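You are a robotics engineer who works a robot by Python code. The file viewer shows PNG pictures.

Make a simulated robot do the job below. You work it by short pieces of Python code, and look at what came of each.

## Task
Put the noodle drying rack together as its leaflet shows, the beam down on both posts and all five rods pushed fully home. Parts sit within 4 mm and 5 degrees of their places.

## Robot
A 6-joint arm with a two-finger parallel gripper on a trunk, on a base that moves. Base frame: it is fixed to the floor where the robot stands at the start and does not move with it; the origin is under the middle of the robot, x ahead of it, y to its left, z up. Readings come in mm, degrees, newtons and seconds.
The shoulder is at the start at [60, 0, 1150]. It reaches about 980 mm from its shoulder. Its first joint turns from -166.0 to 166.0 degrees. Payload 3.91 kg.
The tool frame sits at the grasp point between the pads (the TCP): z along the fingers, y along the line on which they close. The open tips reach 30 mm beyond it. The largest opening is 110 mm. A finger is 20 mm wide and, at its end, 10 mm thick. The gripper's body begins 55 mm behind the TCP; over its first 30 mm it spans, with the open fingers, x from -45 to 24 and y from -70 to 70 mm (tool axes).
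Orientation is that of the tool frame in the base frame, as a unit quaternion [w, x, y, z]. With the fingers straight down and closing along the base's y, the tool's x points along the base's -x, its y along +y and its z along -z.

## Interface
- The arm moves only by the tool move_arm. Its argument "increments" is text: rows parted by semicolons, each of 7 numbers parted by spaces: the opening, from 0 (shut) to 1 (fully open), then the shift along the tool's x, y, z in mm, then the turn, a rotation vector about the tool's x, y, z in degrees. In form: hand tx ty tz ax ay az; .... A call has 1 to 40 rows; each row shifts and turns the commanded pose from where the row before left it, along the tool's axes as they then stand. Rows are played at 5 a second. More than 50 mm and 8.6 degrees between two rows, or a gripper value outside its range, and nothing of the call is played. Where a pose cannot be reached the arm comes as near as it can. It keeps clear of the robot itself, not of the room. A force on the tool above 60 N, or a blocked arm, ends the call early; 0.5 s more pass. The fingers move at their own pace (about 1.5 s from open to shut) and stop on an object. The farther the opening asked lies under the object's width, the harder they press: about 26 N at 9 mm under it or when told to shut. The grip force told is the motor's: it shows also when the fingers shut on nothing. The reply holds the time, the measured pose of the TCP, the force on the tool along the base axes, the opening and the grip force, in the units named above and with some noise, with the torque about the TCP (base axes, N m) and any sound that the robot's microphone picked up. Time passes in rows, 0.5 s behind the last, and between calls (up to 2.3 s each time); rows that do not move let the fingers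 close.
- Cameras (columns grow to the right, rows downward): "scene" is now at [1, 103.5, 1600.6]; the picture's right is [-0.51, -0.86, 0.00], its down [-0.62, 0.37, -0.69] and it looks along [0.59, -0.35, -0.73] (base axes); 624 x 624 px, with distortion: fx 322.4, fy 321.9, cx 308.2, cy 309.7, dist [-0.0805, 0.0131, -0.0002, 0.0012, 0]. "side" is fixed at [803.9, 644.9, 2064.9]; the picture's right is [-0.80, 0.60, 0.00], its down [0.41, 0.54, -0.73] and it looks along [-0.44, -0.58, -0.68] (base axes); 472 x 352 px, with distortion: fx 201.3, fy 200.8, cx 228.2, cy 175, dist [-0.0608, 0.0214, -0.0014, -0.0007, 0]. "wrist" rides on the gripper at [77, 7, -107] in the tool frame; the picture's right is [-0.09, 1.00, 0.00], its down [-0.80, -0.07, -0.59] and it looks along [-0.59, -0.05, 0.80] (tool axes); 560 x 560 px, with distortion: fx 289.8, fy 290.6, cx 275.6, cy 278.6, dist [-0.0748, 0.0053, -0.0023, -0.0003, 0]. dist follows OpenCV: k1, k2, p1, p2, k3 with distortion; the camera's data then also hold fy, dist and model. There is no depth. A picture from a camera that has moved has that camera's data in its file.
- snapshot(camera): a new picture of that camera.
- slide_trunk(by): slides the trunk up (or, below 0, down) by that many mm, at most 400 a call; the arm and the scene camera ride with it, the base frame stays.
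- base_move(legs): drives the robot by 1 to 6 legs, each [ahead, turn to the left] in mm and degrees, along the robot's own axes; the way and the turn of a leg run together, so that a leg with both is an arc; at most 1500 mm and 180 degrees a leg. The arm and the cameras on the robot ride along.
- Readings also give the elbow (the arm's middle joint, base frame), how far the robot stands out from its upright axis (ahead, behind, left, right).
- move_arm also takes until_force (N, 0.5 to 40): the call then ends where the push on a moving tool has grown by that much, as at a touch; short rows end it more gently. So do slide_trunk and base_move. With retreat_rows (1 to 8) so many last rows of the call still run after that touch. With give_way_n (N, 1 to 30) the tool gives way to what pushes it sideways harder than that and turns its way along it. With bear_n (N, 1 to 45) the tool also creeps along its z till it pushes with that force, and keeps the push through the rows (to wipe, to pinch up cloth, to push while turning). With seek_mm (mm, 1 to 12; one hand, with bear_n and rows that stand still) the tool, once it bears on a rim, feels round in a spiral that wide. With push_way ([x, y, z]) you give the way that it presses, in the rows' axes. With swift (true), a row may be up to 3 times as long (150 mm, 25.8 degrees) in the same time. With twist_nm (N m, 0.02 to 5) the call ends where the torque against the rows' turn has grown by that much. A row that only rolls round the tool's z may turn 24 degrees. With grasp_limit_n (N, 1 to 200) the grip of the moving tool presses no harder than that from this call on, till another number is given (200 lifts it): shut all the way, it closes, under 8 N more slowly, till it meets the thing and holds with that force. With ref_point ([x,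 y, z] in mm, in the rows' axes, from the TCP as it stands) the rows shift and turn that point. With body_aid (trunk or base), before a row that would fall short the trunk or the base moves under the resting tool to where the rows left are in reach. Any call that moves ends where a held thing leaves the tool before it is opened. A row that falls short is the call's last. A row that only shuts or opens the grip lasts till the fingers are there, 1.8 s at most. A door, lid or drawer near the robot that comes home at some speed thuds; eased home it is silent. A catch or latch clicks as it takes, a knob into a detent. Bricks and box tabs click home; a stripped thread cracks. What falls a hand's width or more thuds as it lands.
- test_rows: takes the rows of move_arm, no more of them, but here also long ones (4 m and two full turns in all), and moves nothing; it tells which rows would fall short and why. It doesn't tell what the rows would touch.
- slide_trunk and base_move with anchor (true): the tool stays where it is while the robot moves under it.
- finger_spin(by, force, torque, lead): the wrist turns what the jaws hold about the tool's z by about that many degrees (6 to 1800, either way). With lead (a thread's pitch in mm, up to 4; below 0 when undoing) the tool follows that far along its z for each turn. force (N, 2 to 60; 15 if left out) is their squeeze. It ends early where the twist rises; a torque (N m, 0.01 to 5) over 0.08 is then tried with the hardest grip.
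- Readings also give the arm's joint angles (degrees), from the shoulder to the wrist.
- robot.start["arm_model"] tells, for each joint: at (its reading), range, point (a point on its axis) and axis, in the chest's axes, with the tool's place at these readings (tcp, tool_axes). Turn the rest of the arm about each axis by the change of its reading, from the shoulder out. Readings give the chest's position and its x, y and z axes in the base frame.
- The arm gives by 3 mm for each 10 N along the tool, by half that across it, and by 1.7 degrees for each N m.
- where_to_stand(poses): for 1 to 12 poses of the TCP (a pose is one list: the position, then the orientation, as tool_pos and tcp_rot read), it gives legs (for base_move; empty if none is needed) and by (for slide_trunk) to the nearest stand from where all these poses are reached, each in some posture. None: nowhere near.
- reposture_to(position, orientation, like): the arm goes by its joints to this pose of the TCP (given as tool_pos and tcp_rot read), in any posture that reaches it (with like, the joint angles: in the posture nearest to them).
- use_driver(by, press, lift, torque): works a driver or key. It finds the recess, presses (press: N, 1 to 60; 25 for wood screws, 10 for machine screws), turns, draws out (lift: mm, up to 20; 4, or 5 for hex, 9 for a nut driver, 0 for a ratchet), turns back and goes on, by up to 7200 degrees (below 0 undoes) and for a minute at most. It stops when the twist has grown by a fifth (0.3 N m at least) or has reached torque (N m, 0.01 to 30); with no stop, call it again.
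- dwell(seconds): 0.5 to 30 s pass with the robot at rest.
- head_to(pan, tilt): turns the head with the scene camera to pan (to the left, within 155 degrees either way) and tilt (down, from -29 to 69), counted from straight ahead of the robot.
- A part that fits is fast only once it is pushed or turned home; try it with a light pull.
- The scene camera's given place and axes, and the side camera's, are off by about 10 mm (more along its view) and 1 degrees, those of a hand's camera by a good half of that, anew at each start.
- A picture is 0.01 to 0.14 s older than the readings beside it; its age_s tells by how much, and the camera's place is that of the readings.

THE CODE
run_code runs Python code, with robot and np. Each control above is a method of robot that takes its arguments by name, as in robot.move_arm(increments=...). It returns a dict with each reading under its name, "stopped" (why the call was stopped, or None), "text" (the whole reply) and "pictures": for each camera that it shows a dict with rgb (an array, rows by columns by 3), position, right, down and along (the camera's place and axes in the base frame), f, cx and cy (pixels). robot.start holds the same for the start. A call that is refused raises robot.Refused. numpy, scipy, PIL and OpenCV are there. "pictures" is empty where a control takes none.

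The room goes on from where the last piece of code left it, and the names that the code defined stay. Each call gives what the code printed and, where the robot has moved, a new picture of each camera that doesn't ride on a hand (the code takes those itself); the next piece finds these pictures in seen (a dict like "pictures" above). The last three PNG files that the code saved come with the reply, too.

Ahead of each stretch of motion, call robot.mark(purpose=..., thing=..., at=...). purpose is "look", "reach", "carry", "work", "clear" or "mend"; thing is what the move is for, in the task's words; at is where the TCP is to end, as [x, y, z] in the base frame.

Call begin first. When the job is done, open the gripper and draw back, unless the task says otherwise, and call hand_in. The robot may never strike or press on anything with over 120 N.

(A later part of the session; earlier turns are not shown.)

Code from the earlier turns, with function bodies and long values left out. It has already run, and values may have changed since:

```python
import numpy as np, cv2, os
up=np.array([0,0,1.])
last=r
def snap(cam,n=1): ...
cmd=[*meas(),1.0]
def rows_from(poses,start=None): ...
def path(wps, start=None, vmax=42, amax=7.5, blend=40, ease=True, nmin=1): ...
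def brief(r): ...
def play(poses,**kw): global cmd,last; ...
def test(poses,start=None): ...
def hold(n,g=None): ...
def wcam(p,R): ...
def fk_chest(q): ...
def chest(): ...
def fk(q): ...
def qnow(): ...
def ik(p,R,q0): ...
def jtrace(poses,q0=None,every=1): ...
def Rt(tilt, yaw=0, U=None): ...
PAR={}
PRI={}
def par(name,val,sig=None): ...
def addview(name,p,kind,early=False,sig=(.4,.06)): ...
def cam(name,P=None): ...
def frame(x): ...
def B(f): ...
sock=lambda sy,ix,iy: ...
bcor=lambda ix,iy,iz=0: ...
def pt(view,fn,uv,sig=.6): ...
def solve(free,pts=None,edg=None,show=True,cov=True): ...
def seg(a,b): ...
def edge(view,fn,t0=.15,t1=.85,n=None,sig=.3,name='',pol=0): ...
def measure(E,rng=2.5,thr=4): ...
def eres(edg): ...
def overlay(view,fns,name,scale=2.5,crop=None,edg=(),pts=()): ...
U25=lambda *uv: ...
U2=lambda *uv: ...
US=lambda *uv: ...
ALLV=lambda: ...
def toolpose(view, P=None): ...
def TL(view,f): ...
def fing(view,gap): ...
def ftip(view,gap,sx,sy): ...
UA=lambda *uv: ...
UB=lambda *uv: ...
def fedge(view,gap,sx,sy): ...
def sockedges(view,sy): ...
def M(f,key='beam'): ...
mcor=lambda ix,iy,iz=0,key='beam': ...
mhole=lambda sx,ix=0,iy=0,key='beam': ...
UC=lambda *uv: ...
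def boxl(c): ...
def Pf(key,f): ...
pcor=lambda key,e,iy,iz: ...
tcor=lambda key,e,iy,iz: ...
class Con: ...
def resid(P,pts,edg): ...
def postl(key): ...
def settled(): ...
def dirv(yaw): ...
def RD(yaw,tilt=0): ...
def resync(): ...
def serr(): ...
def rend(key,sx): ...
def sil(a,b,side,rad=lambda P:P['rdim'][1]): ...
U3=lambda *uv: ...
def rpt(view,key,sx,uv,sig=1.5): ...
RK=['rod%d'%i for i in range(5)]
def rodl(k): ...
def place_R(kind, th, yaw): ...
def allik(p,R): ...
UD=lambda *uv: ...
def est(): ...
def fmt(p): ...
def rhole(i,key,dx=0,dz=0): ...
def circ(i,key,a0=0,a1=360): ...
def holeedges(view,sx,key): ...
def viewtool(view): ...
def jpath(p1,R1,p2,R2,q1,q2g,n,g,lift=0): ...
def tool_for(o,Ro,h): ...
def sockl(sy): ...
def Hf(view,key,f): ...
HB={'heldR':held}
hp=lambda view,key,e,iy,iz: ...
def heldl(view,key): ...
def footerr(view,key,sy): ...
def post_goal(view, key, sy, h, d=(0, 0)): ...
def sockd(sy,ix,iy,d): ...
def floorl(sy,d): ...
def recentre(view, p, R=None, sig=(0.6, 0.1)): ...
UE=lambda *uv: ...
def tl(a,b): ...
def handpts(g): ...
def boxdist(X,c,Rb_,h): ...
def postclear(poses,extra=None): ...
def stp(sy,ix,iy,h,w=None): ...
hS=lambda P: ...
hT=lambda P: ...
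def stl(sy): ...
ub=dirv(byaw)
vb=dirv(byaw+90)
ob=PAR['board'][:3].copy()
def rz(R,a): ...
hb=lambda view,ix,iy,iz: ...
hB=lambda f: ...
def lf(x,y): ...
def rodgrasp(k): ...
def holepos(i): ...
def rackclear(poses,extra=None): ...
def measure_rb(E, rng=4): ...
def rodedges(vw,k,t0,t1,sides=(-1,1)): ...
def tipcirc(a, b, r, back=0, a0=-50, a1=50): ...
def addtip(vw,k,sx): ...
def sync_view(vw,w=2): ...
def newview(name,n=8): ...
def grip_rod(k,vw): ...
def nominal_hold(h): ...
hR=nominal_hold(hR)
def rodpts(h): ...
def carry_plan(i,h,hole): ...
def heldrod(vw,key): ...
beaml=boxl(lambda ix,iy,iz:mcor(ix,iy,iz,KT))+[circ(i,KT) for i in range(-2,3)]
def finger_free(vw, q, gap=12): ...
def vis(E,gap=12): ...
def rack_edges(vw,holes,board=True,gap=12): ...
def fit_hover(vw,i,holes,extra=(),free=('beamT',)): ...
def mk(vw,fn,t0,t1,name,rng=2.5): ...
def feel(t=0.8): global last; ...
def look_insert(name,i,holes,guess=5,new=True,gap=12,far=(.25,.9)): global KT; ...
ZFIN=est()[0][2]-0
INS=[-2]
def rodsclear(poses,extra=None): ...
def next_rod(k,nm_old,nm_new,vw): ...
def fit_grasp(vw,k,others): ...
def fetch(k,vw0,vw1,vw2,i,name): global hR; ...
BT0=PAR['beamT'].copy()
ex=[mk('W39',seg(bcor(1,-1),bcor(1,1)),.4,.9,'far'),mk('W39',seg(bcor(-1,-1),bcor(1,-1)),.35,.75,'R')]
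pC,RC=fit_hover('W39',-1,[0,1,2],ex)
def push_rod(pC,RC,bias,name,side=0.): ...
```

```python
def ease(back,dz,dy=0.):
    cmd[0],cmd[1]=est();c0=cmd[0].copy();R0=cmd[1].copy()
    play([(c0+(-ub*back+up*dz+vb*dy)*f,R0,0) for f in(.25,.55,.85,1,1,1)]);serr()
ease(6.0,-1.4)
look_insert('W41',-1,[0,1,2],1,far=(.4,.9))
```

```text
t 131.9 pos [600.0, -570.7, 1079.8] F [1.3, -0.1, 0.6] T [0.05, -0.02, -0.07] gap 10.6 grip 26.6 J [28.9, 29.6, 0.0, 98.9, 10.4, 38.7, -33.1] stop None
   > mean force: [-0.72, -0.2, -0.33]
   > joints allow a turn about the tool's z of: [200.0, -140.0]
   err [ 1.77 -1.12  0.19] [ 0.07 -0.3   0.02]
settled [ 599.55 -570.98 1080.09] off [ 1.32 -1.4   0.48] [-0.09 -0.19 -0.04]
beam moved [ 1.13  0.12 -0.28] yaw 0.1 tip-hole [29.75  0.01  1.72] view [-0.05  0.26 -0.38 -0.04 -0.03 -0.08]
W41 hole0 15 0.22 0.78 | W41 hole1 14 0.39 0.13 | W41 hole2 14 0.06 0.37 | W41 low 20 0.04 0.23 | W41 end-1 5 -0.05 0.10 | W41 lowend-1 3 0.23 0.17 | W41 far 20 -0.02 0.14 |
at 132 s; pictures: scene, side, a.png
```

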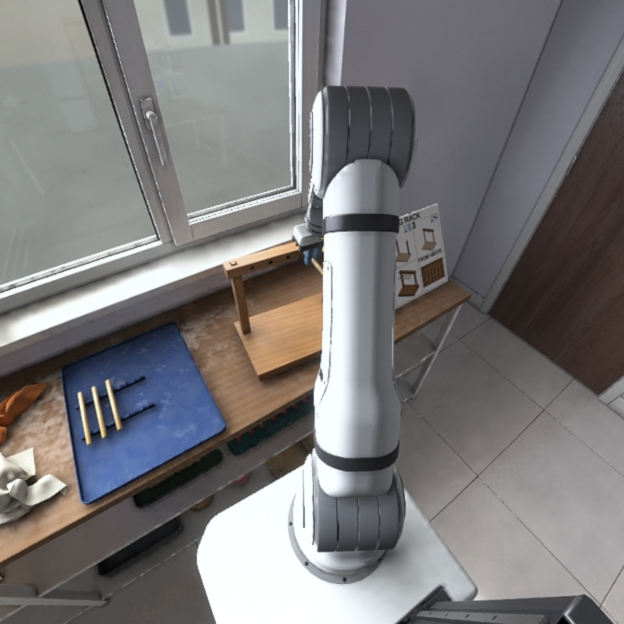

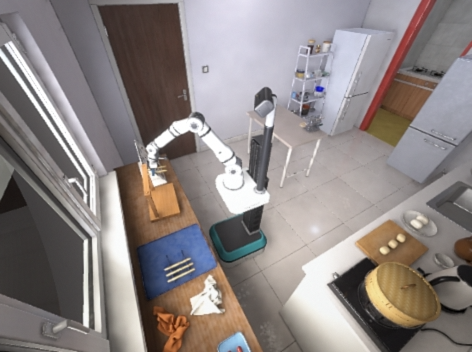

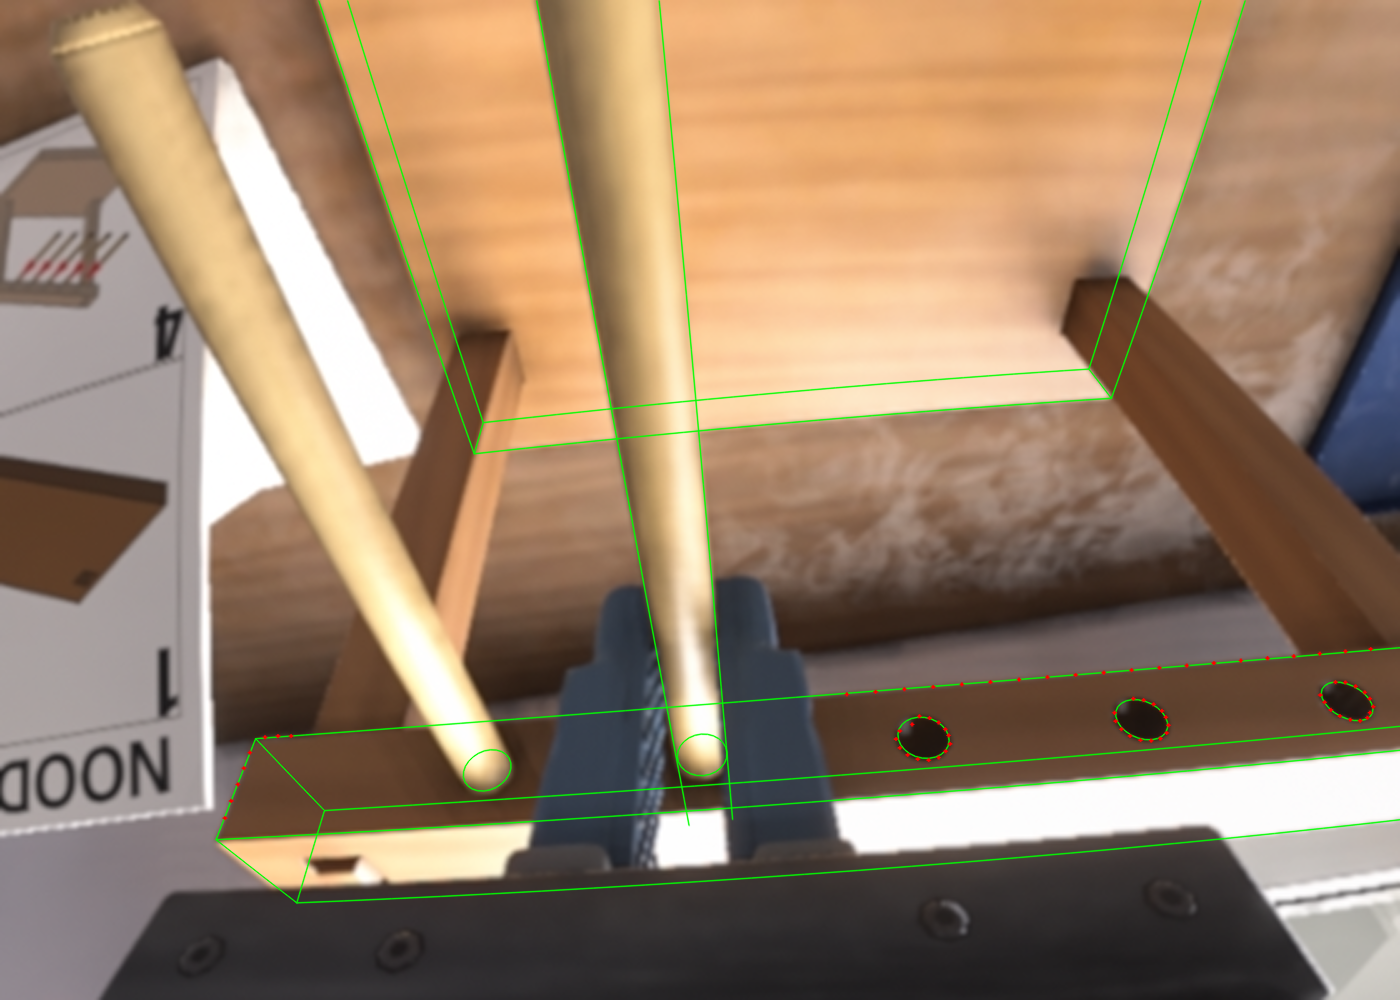

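```python
TIPZ=[1065.6,(est()[0]+est()[1]@hR[0])[2]];print(TIPZ)
INS.append(-1)
next_rod('rod2','second rod','third rod','W42')
fetch('rod2','W42','W43','W44',0,'third rod')
par('beamT',PAR['beamT'].copy(),[.5,.5,.3,.15])
ex=[mk('W44',seg(bcor(1,-1),bcor(1,1)),.56,.9,'far'),mk('W44',seg(bcor(-1,1),bcor(1,1)),.35,.7,'L')]
pC,RC=fit_hover('W44',0,[1,2],ex);print(pC,cmd[0])
print('drop by abs',(est()[0]+est()[1]@hR[0])[2]-np.mean(TIPZ),'drop by vision',cmd[0][2]-pC[2])
```

```text
[1065.6, np.float64(1065.532993850799)]
21 [ 23.  29.  37.  41.  45.  50.  56.  61.  71.  90.  88. 101. 126. 158. 191. 225. 258. 292. 318. 326. 328.] [  8.  14.  21.  48.  85. 119. 146. 178. 212. 242. 270. 301. 334. 367. 400. 433. 467. 502. 528. 535. 538.]
t 133.6 pos [594.5, -563.4, 1118.9] F [-0.3, 0.0, 0.2] T [0.0, 0.0, 0.0] gap 28.5 grip 0.1 J [28.7, 25.8, 0.0, 98.5, 9.5, 42.8, -31.7] stop None
   > joints allow a turn about the tool's z of: [200.0, -140.0]
   err [-0.62 -0.79  2.28] [-0.03 -0.04  0.02]
t 137.8 pos [763.1, 16.3, 857.4] F [-0.3, -0.3, 0.1] T [-0.01, 0.01, -0.01] gap 27.8 grip 0.1 J [-33.6, 58.2, 0.0, 84.6, -17.5, 25.6, 45.9] stop None
   > joints allow a turn about the tool's z of: [120.0, -220.0]
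   err [ 2.09 -0.7  -1.3 ] [ 0.12  0.23 -0.22]
settled [763.25  15.12 858.86] off [ 2.24 -1.87  0.15] [ 0.05  0.4  -0.31]
rms 0.34
v_W42 [ 0.68 -0.84  0.78 -0.11  0.09  0.03] +- [0.35 0.37 0.65 0.09 0.09 0.09]
rod2 [744.62  19.79 803.41  -9.38] +- [0.36 0.28 0.1  0.14]
rod3 [749.76  57.53 803.38  -9.36] +- [0.4  0.28 0.1  0.16]
rod4 [757.05  94.1  803.36  -9.29] +- [0.52 0.33 0.1  0.16]
W42 rod2 20 -0.31 0.13 | W42 rod2 20 -0.28 0.21 | W42 rod2tip 3 -0.07 0.13 | W42 rod3 20 -0.30 0.14 | W42 rod3 20 -0.32 0.18 | W42 rod4 20 -0.14 0.11 | W42 rod4 20 -0.12 0.52 | W42 rod4tip 3 -0.05 0.13 | 
t 140.1 pos [759.1, 18.7, 820.7] F [-0.3, -2.7, 0.6] T [-0.06, -0.02, -0.03] gap 11.1 grip 25.8 J [-34.0, 62.0, 0.0, 83.7, -21.0, 22.6, 49.7] stop None
   > mean force: [-0.37, -1.03, 0.03]
   > joints allow a turn about the tool's z of: [120.0, -220.0]
   err [-1.83  1.61  1.99] [-0.17 -0.21 -0.01]
settled [759.67  17.71 821.04] off [-1.25  0.62  2.33] [-0.15 -0.12 -0.14]
rms 0.35
v_W43 [ 0.05 -0.54  0.08 -0.06  0.07 -0.05] +- [0.21 0.36 0.49 0.09 0.08 0.09]
rod2g [744.58  20.43 803.41  -9.41] +- [0.29 0.17 0.05 0.14]
W43 rod2g 20 -0.24 0.10 | W43 rod2g 20 -0.25 0.24 | W43 rod2g 6 0.03 0.23 | W43 rod2gtip 3 -0.05 0.16 | W43 rod3 19 -0.37 0.10 | W43 rod3 20 -0.22 0.29 | W43 rod4 20 -0.13 0.11 | W43 rod4 20 -0.34 0.44 | 
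tip in hand [-62.5    0.03  34.9 ] axis [-0.96  0.    0.26] height under tcp 17.278923975025577 17.462771194412767
19 [333. 324. 298. 264. 231. 199. 168. 139. 116. 102. 102.  76.  58.  53.  50.  44.  34.  23.  11.]
[544. 533. 508. 473. 438. 403. 370. 337. 303. 270. 238. 206. 172. 139. 110.  89.  63.  37.  34.]
t 144.5 pos [573.4, -509.6, 1091.1] F [0.2, -0.4, -0.3] T [0.01, -0.03, 0.01] gap 11.1 grip 26.1 J [25.5, 21.6, 0.0, 110.3, 10.3, 34.2, -30.0] stop None
   > mean force: [0.36, -0.06, 0.2]
   > joints allow a turn about the tool's z of: [200.0, -140.0]
   err [ 0.88 -0.35 -0.42] [-0.14 -0.2  -0.1 ]
settled [ 572.5  -510.03 1090.98] off [-0.02 -0.78 -0.54] [-0.   -0.14 -0.13]
rms 0.57
v_W44 [ 0.25  0.42  0.52 -0.07  0.04 -0.02] +- [0.41 0.42 0.34 0.06 0.07 0.06]
hr [ 0.03  0.    0.04  0.    0.   -0.  ] +- [0.43 0.24 0.26 0.1  0.4  0.3 ]
beamT [ 668.08 -536.01 1079.6    74.34] +- [0.34 0.26 0.26 0.1 ]
W44 hole1 16 0.08 0.12 | W44 hole2 15 0.11 0.35 | W44 low 19 0.22 0.34 | W44 end-1 5 0.34 0.86 | W44 end1 5 0.12 0.05 | W44 lowend-1 3 -0.08 0.05 | W44 lowend1 3 0.07 0.05 | W44 far 20 -0.01 0.09 | W44 L 20 0.04 0.06 | W44 rod 20 -1.23 0.91 | W44 rod 20 0.52 0.89 | W44 tip 3 0.01 0.00 | 
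tip-hole [-9.61 -0.49  9.45] yaw 0.00 pitch 0.21
[ 581.97 -511.37 1082.32] [ 572.52 -509.25 1091.52]
drop by abs 8.415509035384957 drop by vision 9.199959637037864
at 144 s; pictures: scene, side, b.png, a.png
```

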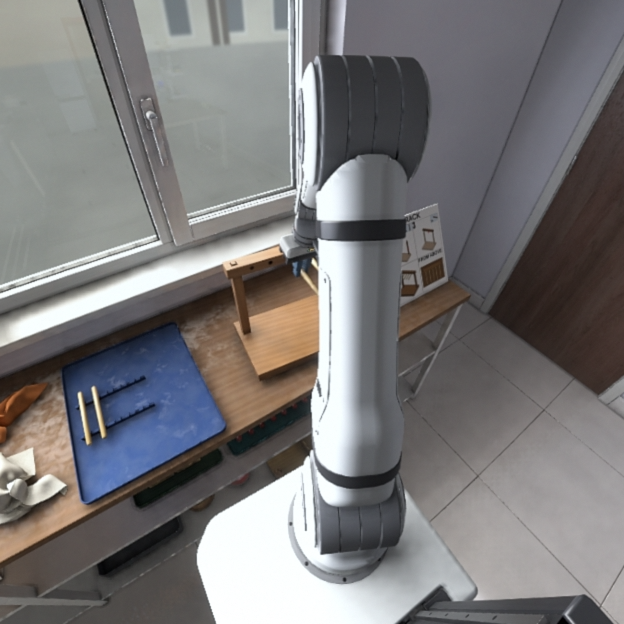

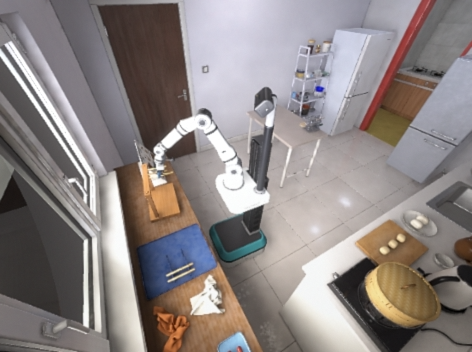

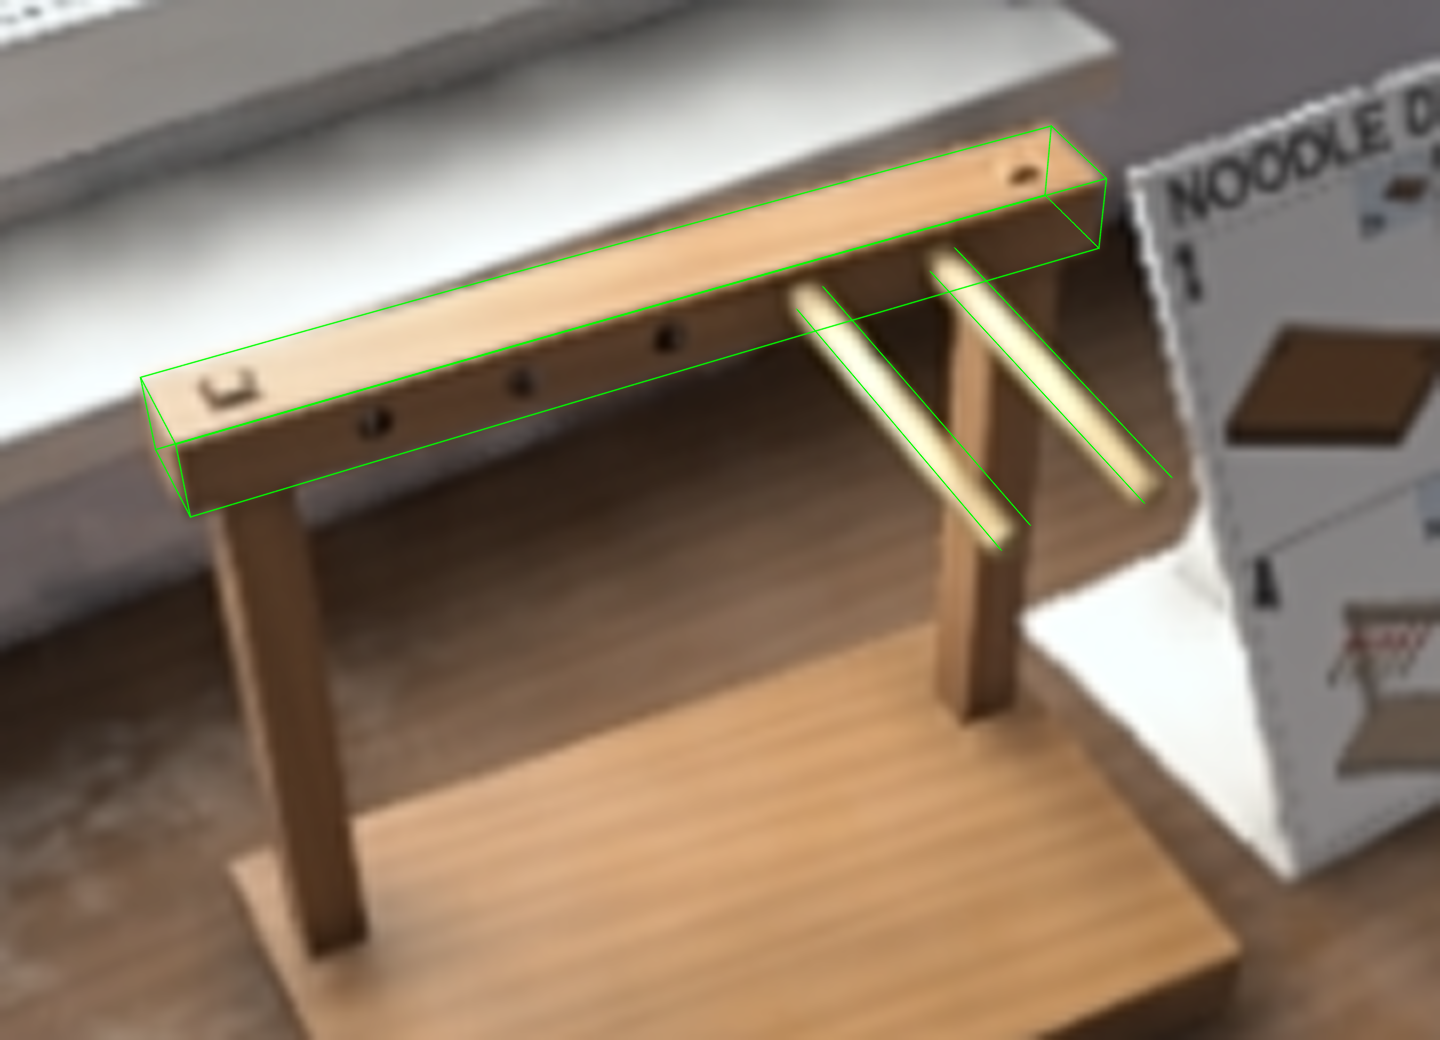

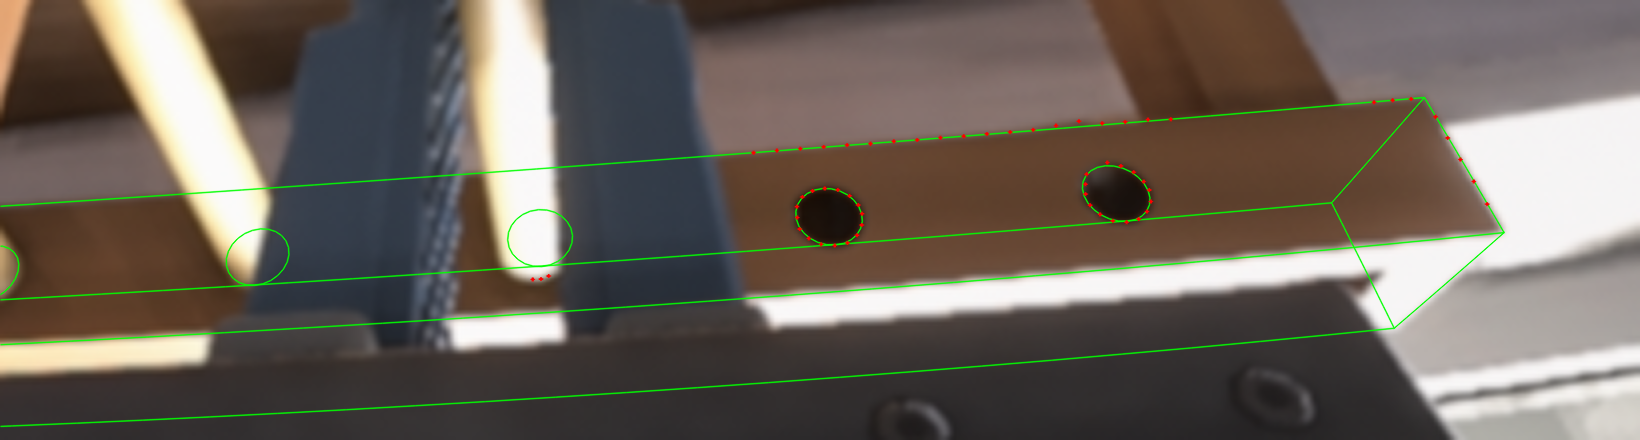

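```python
push_rod(pC,RC,1.45,'third rod',.1)
mv,e=look_insert('W45',0,[1,2],6,far=(.56,.9))
```

```text
t 146.9 pos [591.1, -512.9, 1082.9] F [-2.2, 0.1, 2.1] T [-0.04, -0.05, -0.01] gap 11.1 grip 25.9 J [24.8, 24.2, 0.0, 107.5, 10.0, 34.8, -29.0] stop stopped in row 10: the force on the tool changed by as much as was asked; the commanded pose now lies on the row's line, as far along as the tool got
   > joints allow a turn about the tool's z of: [200.0, -140.0]
   > stopped in row 10: the force on the tool changed by as much as was asked; the commanded pose now lies on the row's line, as far along as the tool got
settled [ 589.88 -513.75 1083.81] off [-1.22 -0.85  0.91] [-0.07  0.13 -0.01]
travel 8.730285122813898
beam moved [6.29 0.92 0.26] yaw -0.12 tip-hole [ 1.11 -0.35  1.21] view [-0.31  0.07 -0.39 -0.01 -0.01  0.01]
W45 hole1 16 0.32 0.22 | W45 hole2 15 0.04 0.72 | W45 low 19 0.17 0.21 | W45 end-1 4 -0.02 0.21 | W45 end1 5 0.10 0.12 | W45 lowend-1 3 0.00 0.08 | W45 lowend1 3 -0.07 0.05 | W45 far 20 -0.04 0.10 |
at 147 s; pictures: scene, side, a.png
```

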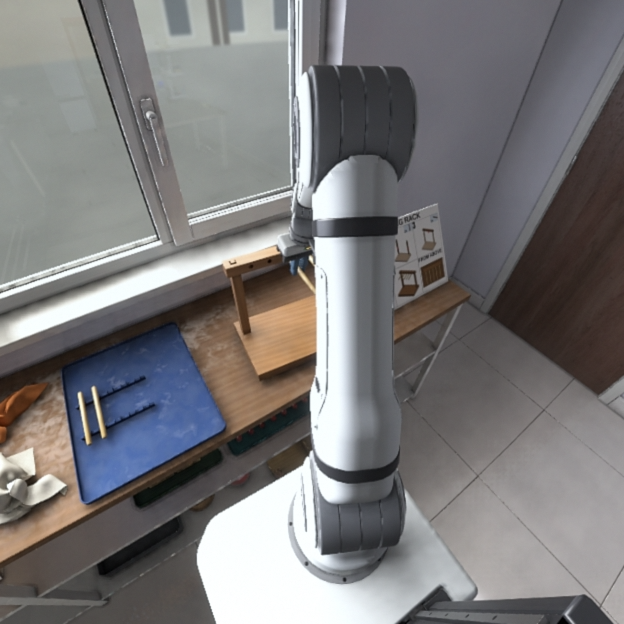

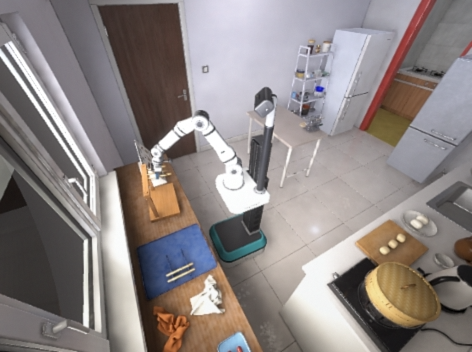

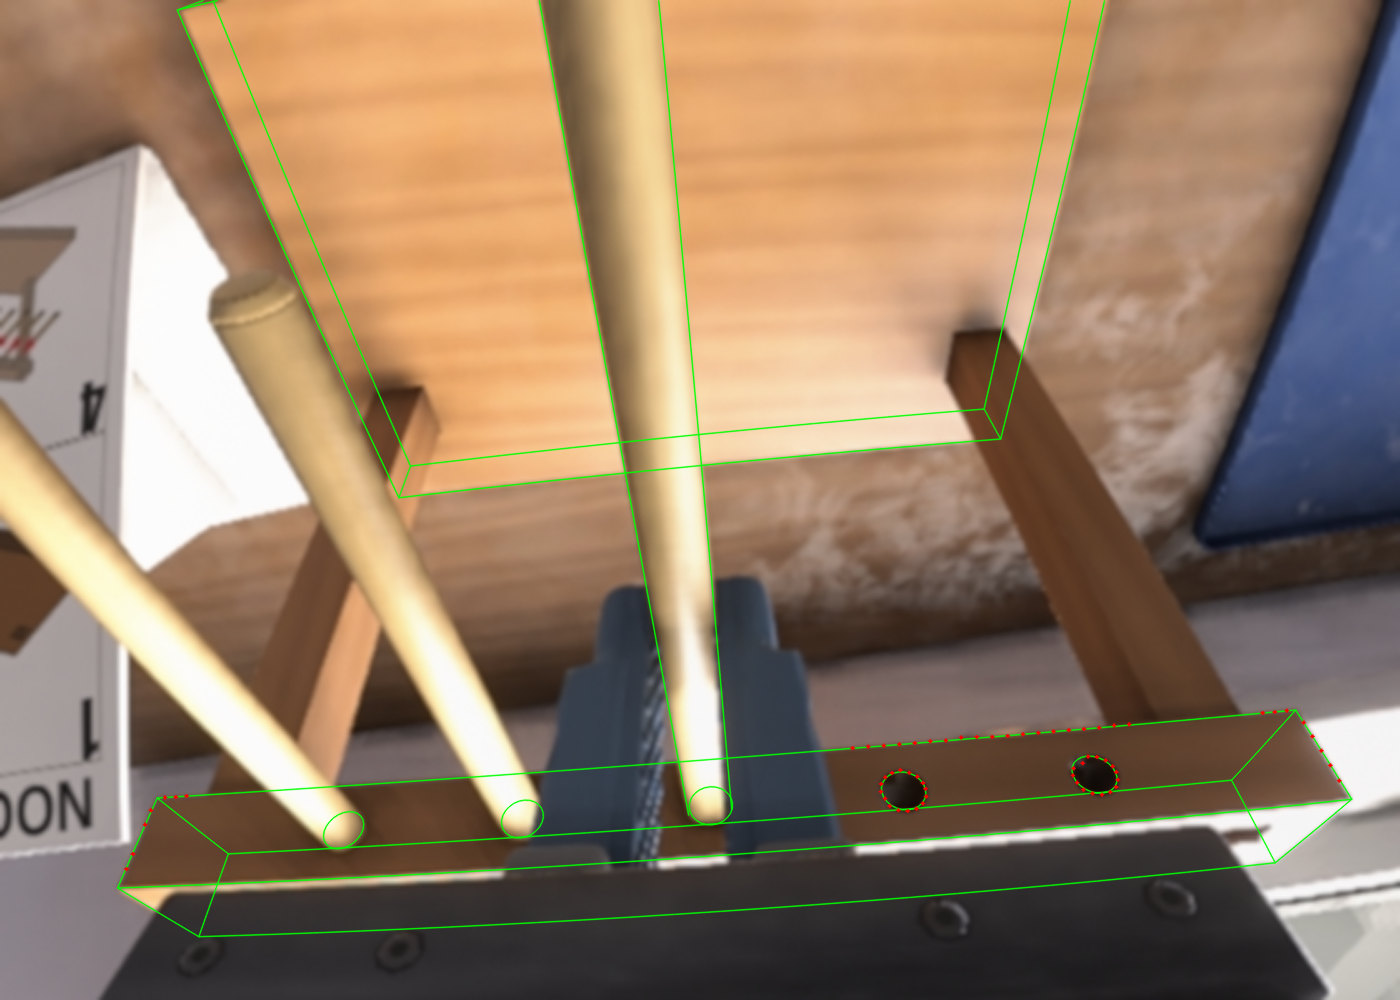

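```python
def push_on(dz,dy,total=38):
    cmd[0],cmd[1]=est();c0=cmd[0].copy();R0=cmd[1].copy();d=up*dz+vb*dy
    xs=[x for x in(.5,2,4,7,11,15,19,22,24.5,26.5,28.5,30.5,32.5,34,35.5,37) if x<=total]
    play([(c0+d*.5,R0,0),(c0+d,R0,0)]+[(c0+d+ub*x,R0,0) for x in xs],until_force=4.5);serr();print('went',(est()[0]-c0)@ub)
push_on(1.3,.2)
mv,e=look_insert('W46',0,[1,2],6,far=(.56,.9))
```

```text
t 150.5 pos [616.6, -521.8, 1084.4] F [-2.3, 0.0, -1.8] T [0.05, 0.15, 0.0] gap 11.1 grip 25.7 J [23.5, 27.3, 0.0, 102.0, 8.2, 37.3, -26.0] stop stopped in row 15: the force on the tool changed by as much as was asked; the commanded pose now lies on the row's line, as far along as the tool got
   > joints allow a turn about the tool's z of: [200.0, -140.0]
   > stopped in row 15: the force on the tool changed by as much as was asked; the commanded pose now lies on the row's line, as far along as the tool got
settled [ 617.74 -519.91 1083.31] off [ 1.14  1.89 -1.09] [-0.05  0.08 -0.11]
went 27.72508330168533
beam moved [6.4  0.68 0.22] yaw -0.02 tip-hole [28.91 -0.16  1.61] view [-0.23  0.32 -0.36 -0.08 -0.01  0.  ]
W46 hole1 13 0.48 0.36 | W46 hole2 14 0.44 0.40 | W46 low 20 0.19 0.36 | W46 end-1 4 0.06 0.50 | W46 end1 3 0.10 0.05 | W46 lowend-1 3 0.09 0.00 | W46 lowend1 3 -0.14 0.05 | W46 far 20 -0.01 0.10 |
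at 150 s; pictures: scene, side, a.png
```

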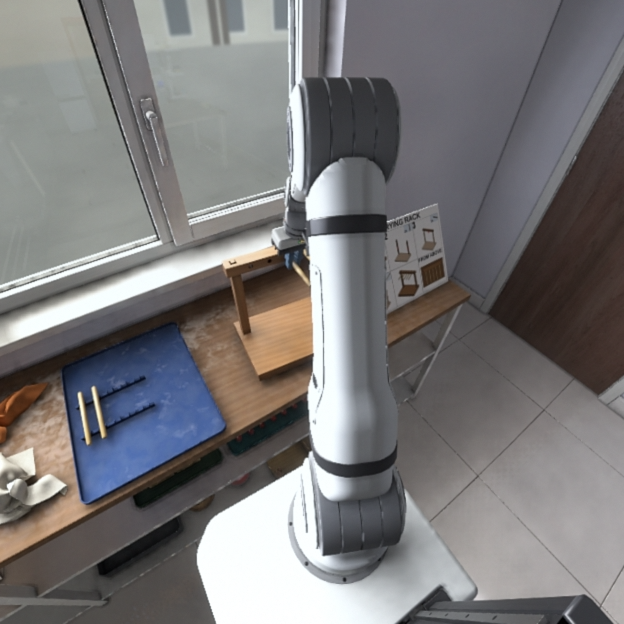

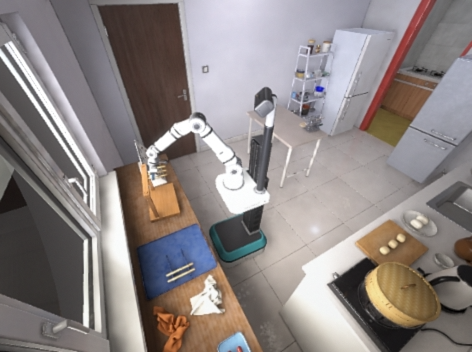

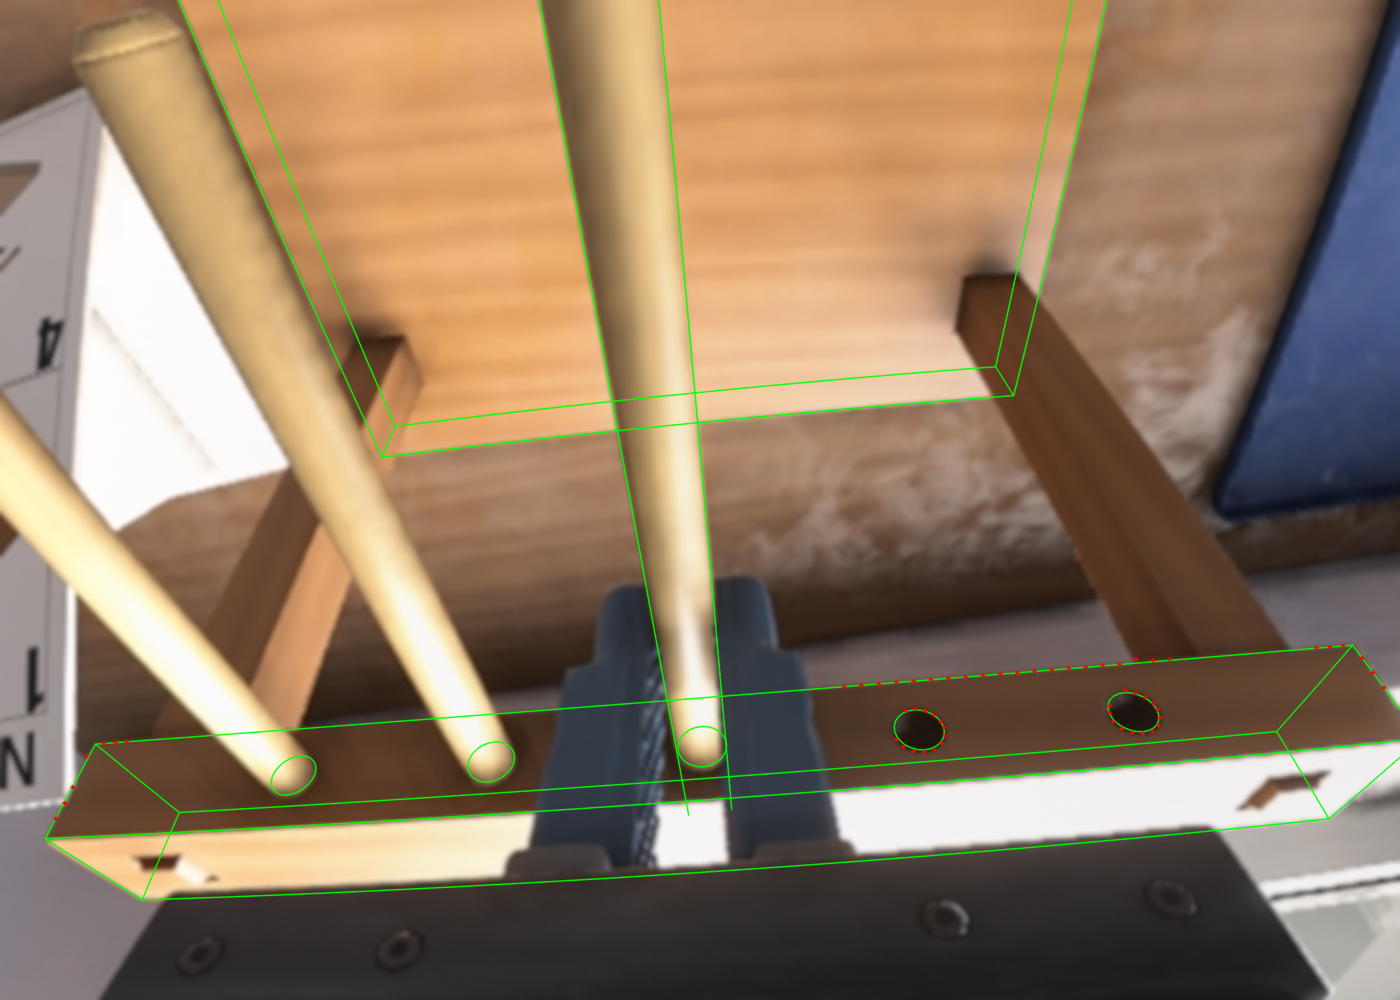

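```python
ease(6.9,-1.3)
mv,e=look_insert('W47',0,[1,2],1,far=(.56,.9))
TIPZ.append((est()[0]+est()[1]@hR[0])[2]);print(TIPZ)
```

```text
t 151.8 pos [611.3, -518.4, 1083.9] F [-0.1, -0.4, 0.1] T [0.01, -0.04, -0.06] gap 11.1 grip 26.4 J [23.8, 26.6, 0.0, 103.5, 8.8, 36.2, -26.9] stop None
   > mean force: [-0.45, 0.05, 0.19]
   > joints allow a turn about the tool's z of: [200.0, -140.0]
   err [0.78 0.61 1.35] [-0.22 -0.25 -0.1 ]
settled [ 612.18 -519.22 1082.5 ] off [ 1.66 -0.22 -0.06] [-0.28 -0.34 -0.08]
beam moved [ 0.63  1.03 -0.14] yaw -0.12 tip-hole [28.94 -0.06  1.41] view [-0.32  0.23 -0.22 -0.01  0.06  0.1 ]
W47 hole1 16 0.44 0.28 | W47 hole2 16 0.34 0.18 | W47 low 20 0.08 0.21 | W47 end-1 5 -0.01 0.37 | W47 end1 3 0.12 0.00 | W47 lowend-1 3 -0.05 0.09 | W47 lowend1 3 -0.05 0.05 | W47 far 20 -0.01 0.13 | 
[1065.6, np.float64(1065.532993850799), np.float64(1065.5538325666207)]
at 152 s; pictures: scene, side, a.png
```

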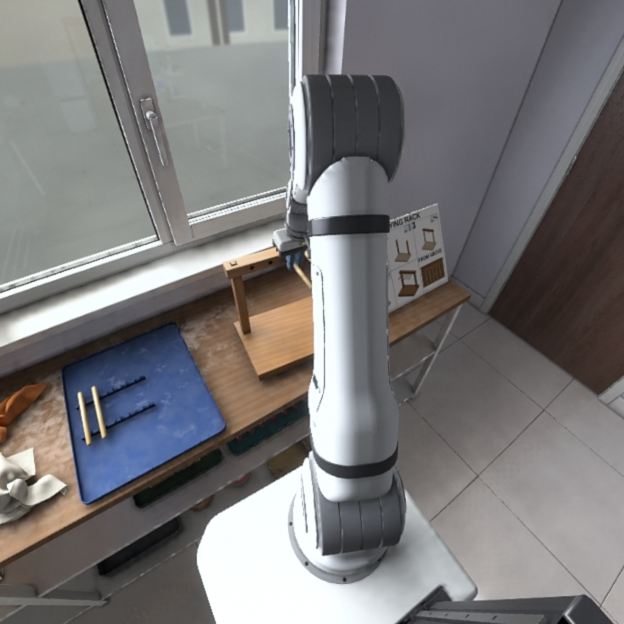

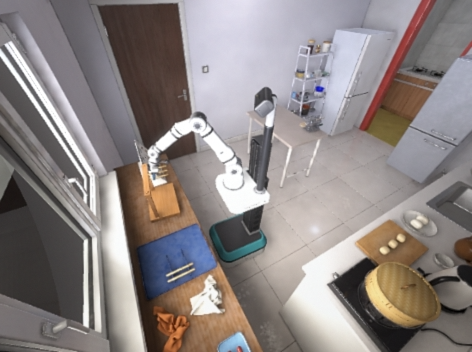

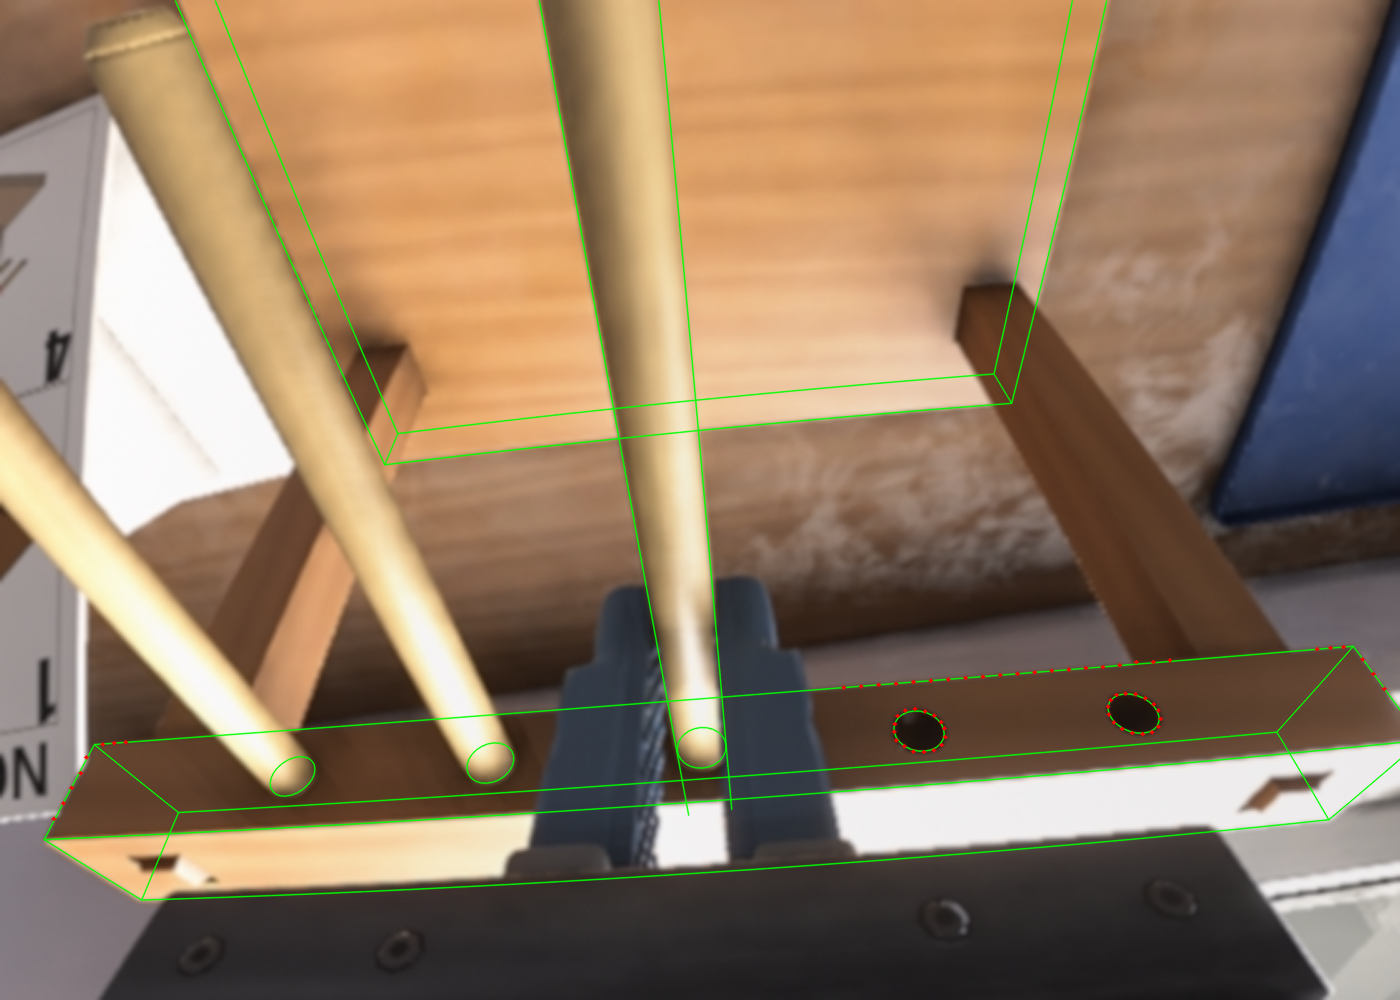

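```python
INS.append(0)
next_rod('rod3','third rod','fourth rod','W48')
fetch('rod3','W48','W49','W50',1,'fourth rod')
par('beamT',PAR['beamT'].copy(),[.5,.7,.3,.15])
ex=[mk('W50',seg(bcor(1,-1),bcor(1,1)),.72,.9,'far'),mk('W50',seg(bcor(-1,1),bcor(1,1)),.3,.7,'L')]
pC,RC=fit_hover('W50',1,[2],ex);print(pC,cmd[0])
print('drop by abs',(est()[0]+est()[1]@hR[0])[2]-np.mean(TIPZ),'drop by vision',cmd[0][2]-pC[2])
```

```text
20 [ 25.  33.  41.  45.  51.  57.  63.  80.  92.  99. 121. 151. 185. 220. 256. 292. 327. 355. 363. 366.] [  7.  18.  24.  52.  90. 123. 152. 182. 209. 239. 272. 307. 342. 378. 413. 448. 485. 513. 521. 524.]
t 153.5 pos [606.7, -511.8, 1121.5] F [-1.2, -0.2, 0.6] T [0.01, 0.02, -0.01] gap 29.1 grip 0.1 J [23.4, 22.7, 0.0, 102.9, 7.9, 40.5, -25.7] stop None
   > joints allow a turn about the tool's z of: [190.0, -140.0]
   err [-0.39 -1.12  1.29] [-0.03 -0.05  0.35]
t 158.0 pos [764.6, 56.7, 860.4] F [0.6, -0.4, 0.0] T [-0.02, -0.02, -0.01] gap 28.0 grip 0.1 J [-36.9, 59.6, 0.0, 80.7, -17.6, 28.1, 48.3] stop None
   > joints allow a turn about the tool's z of: [120.0, -220.0]
   err [-1.47  1.86  1.72] [ 0.14 -0.    0.35]
settled [765.68  56.13 860.55] off [-0.39  1.29  1.87] [ 0.03 -0.11  0.4 ]
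rms 0.35
v_W48 [-0.35 -0.23  0.09  0.03 -0.03  0.03] +- [0.41 0.39 0.7  0.09 0.1  0.1 ]
rod3 [749.63  57.73 803.38  -9.36] +- [0.39 0.36 0.1  0.14]
rod4 [757.07  94.29 803.37  -9.33] +- [0.79 0.41 0.1  0.19]
W48 rod3 20 -0.29 0.14 | W48 rod3 20 -0.24 0.19 | W48 rod3tip 3 -0.11 0.12 | W48 rod4 20 -0.36 0.16 | W48 rod4 20 -0.35 0.18 | 
t 160.1 pos [763.6, 56.5, 818.1] F [-0.6, -0.9, 0.1] T [0.02, -0.02, -0.04] gap 10.7 grip 26.3 J [-37.0, 64.3, 0.0, 78.7, -19.4, 25.8, 50.9] stop None
   > mean force: [0.08, -0.3, -0.05]
   > joints allow a turn about the tool's z of: [120.0, -220.0]
   err [-2.35  1.46 -0.58] [ 0.1   0.11 -0.12]
settled [764.24  55.13 818.43] off [-1.7   0.09 -0.24] [-0.08  0.09 -0.21]
rms 0.38
v_W49 [ 0.16 -0.95  0.71  0.04  0.08  0.02] +- [0.28 0.41 0.83 0.09 0.09 0.1 ]
rod3g [749.59  57.93 803.38  -9.38] +- [0.3  0.22 0.05 0.14]
W49 rod3g 20 -0.23 0.11 | W49 rod3g 20 -0.24 0.18 | W49 rod3g 7 0.01 0.08 | W49 rod3gtip 3 -0.06 0.16 | W49 rod4 18 -0.34 0.13 | W49 rod4 20 -0.36 0.32 | 
tip in hand [-63.89   0.14  31.28] axis [-0.97  0.    0.26] height under tcp 13.813234732778369 14.890057232944514
19 [371. 362. 337. 303. 269. 236. 205. 173. 145. 121. 105. 103.  78.  58.  51.  44.  33.  23.  12.]
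[530. 520. 495. 460. 425. 390. 356. 322. 288. 255. 221. 190. 159. 129. 104.  84.  62.  37.  34.]
t 164.5 pos [586.1, -460.0, 1088.4] F [-0.5, 0.7, 0.0] T [-0.01, 0.0, -0.02] gap 10.7 grip 25.8 J [19.8, 19.8, 0.0, 113.8, 8.3, 32.2, -23.0] stop None
   > mean force: [0.14, 0.01, -0.42]
   > joints allow a turn about the tool's z of: [190.0, -150.0]
   err [ 0.14 -1.01  0.41] [ 0.16 -0.21 -0.07]
settled [ 586.04 -459.26 1088.14] off [ 0.08 -0.27  0.15] [ 0.06 -0.18 -0.11]
rms 0.27
v_W50 [-0.62  0.07 -0.21 -0.04  0.03  0.05] +- [0.42 0.43 0.36 0.06 0.07 0.06]
hr [ 0.04 -0.01  0.05 -0.    0.    0.  ] +- [0.44 0.24 0.26 0.1  0.4  0.3 ]
beamT [ 668.62 -536.16 1079.65   74.35] +- [0.37 0.27 0.26 0.1 ]
W50 hole2 15 0.13 0.22 | W50 low 17 0.02 0.18 | W50 end-1 5 -0.03 0.19 | W50 end1 5 0.06 0.14 | W50 lowend-1 3 -0.03 0.05 | W50 lowend1 3 0.02 0.05 | W50 far 14 0.05 0.08 | W50 L 20 0.00 0.11 | W50 rod 20 -1.61 1.13 | W50 rod 20 0.18 0.65 | W50 tip 3 0.02 0.08 | 
tip-hole [-11.43  -0.88  10.14] yaw -0.02 pitch 0.20
[ 597.25 -461.24 1078.1 ] [ 585.96 -458.99 1087.99]
drop by abs 9.09330691293303 drop by vision 9.892976368518475
at 164 s; pictures: scene, side, b.png, a.png
```

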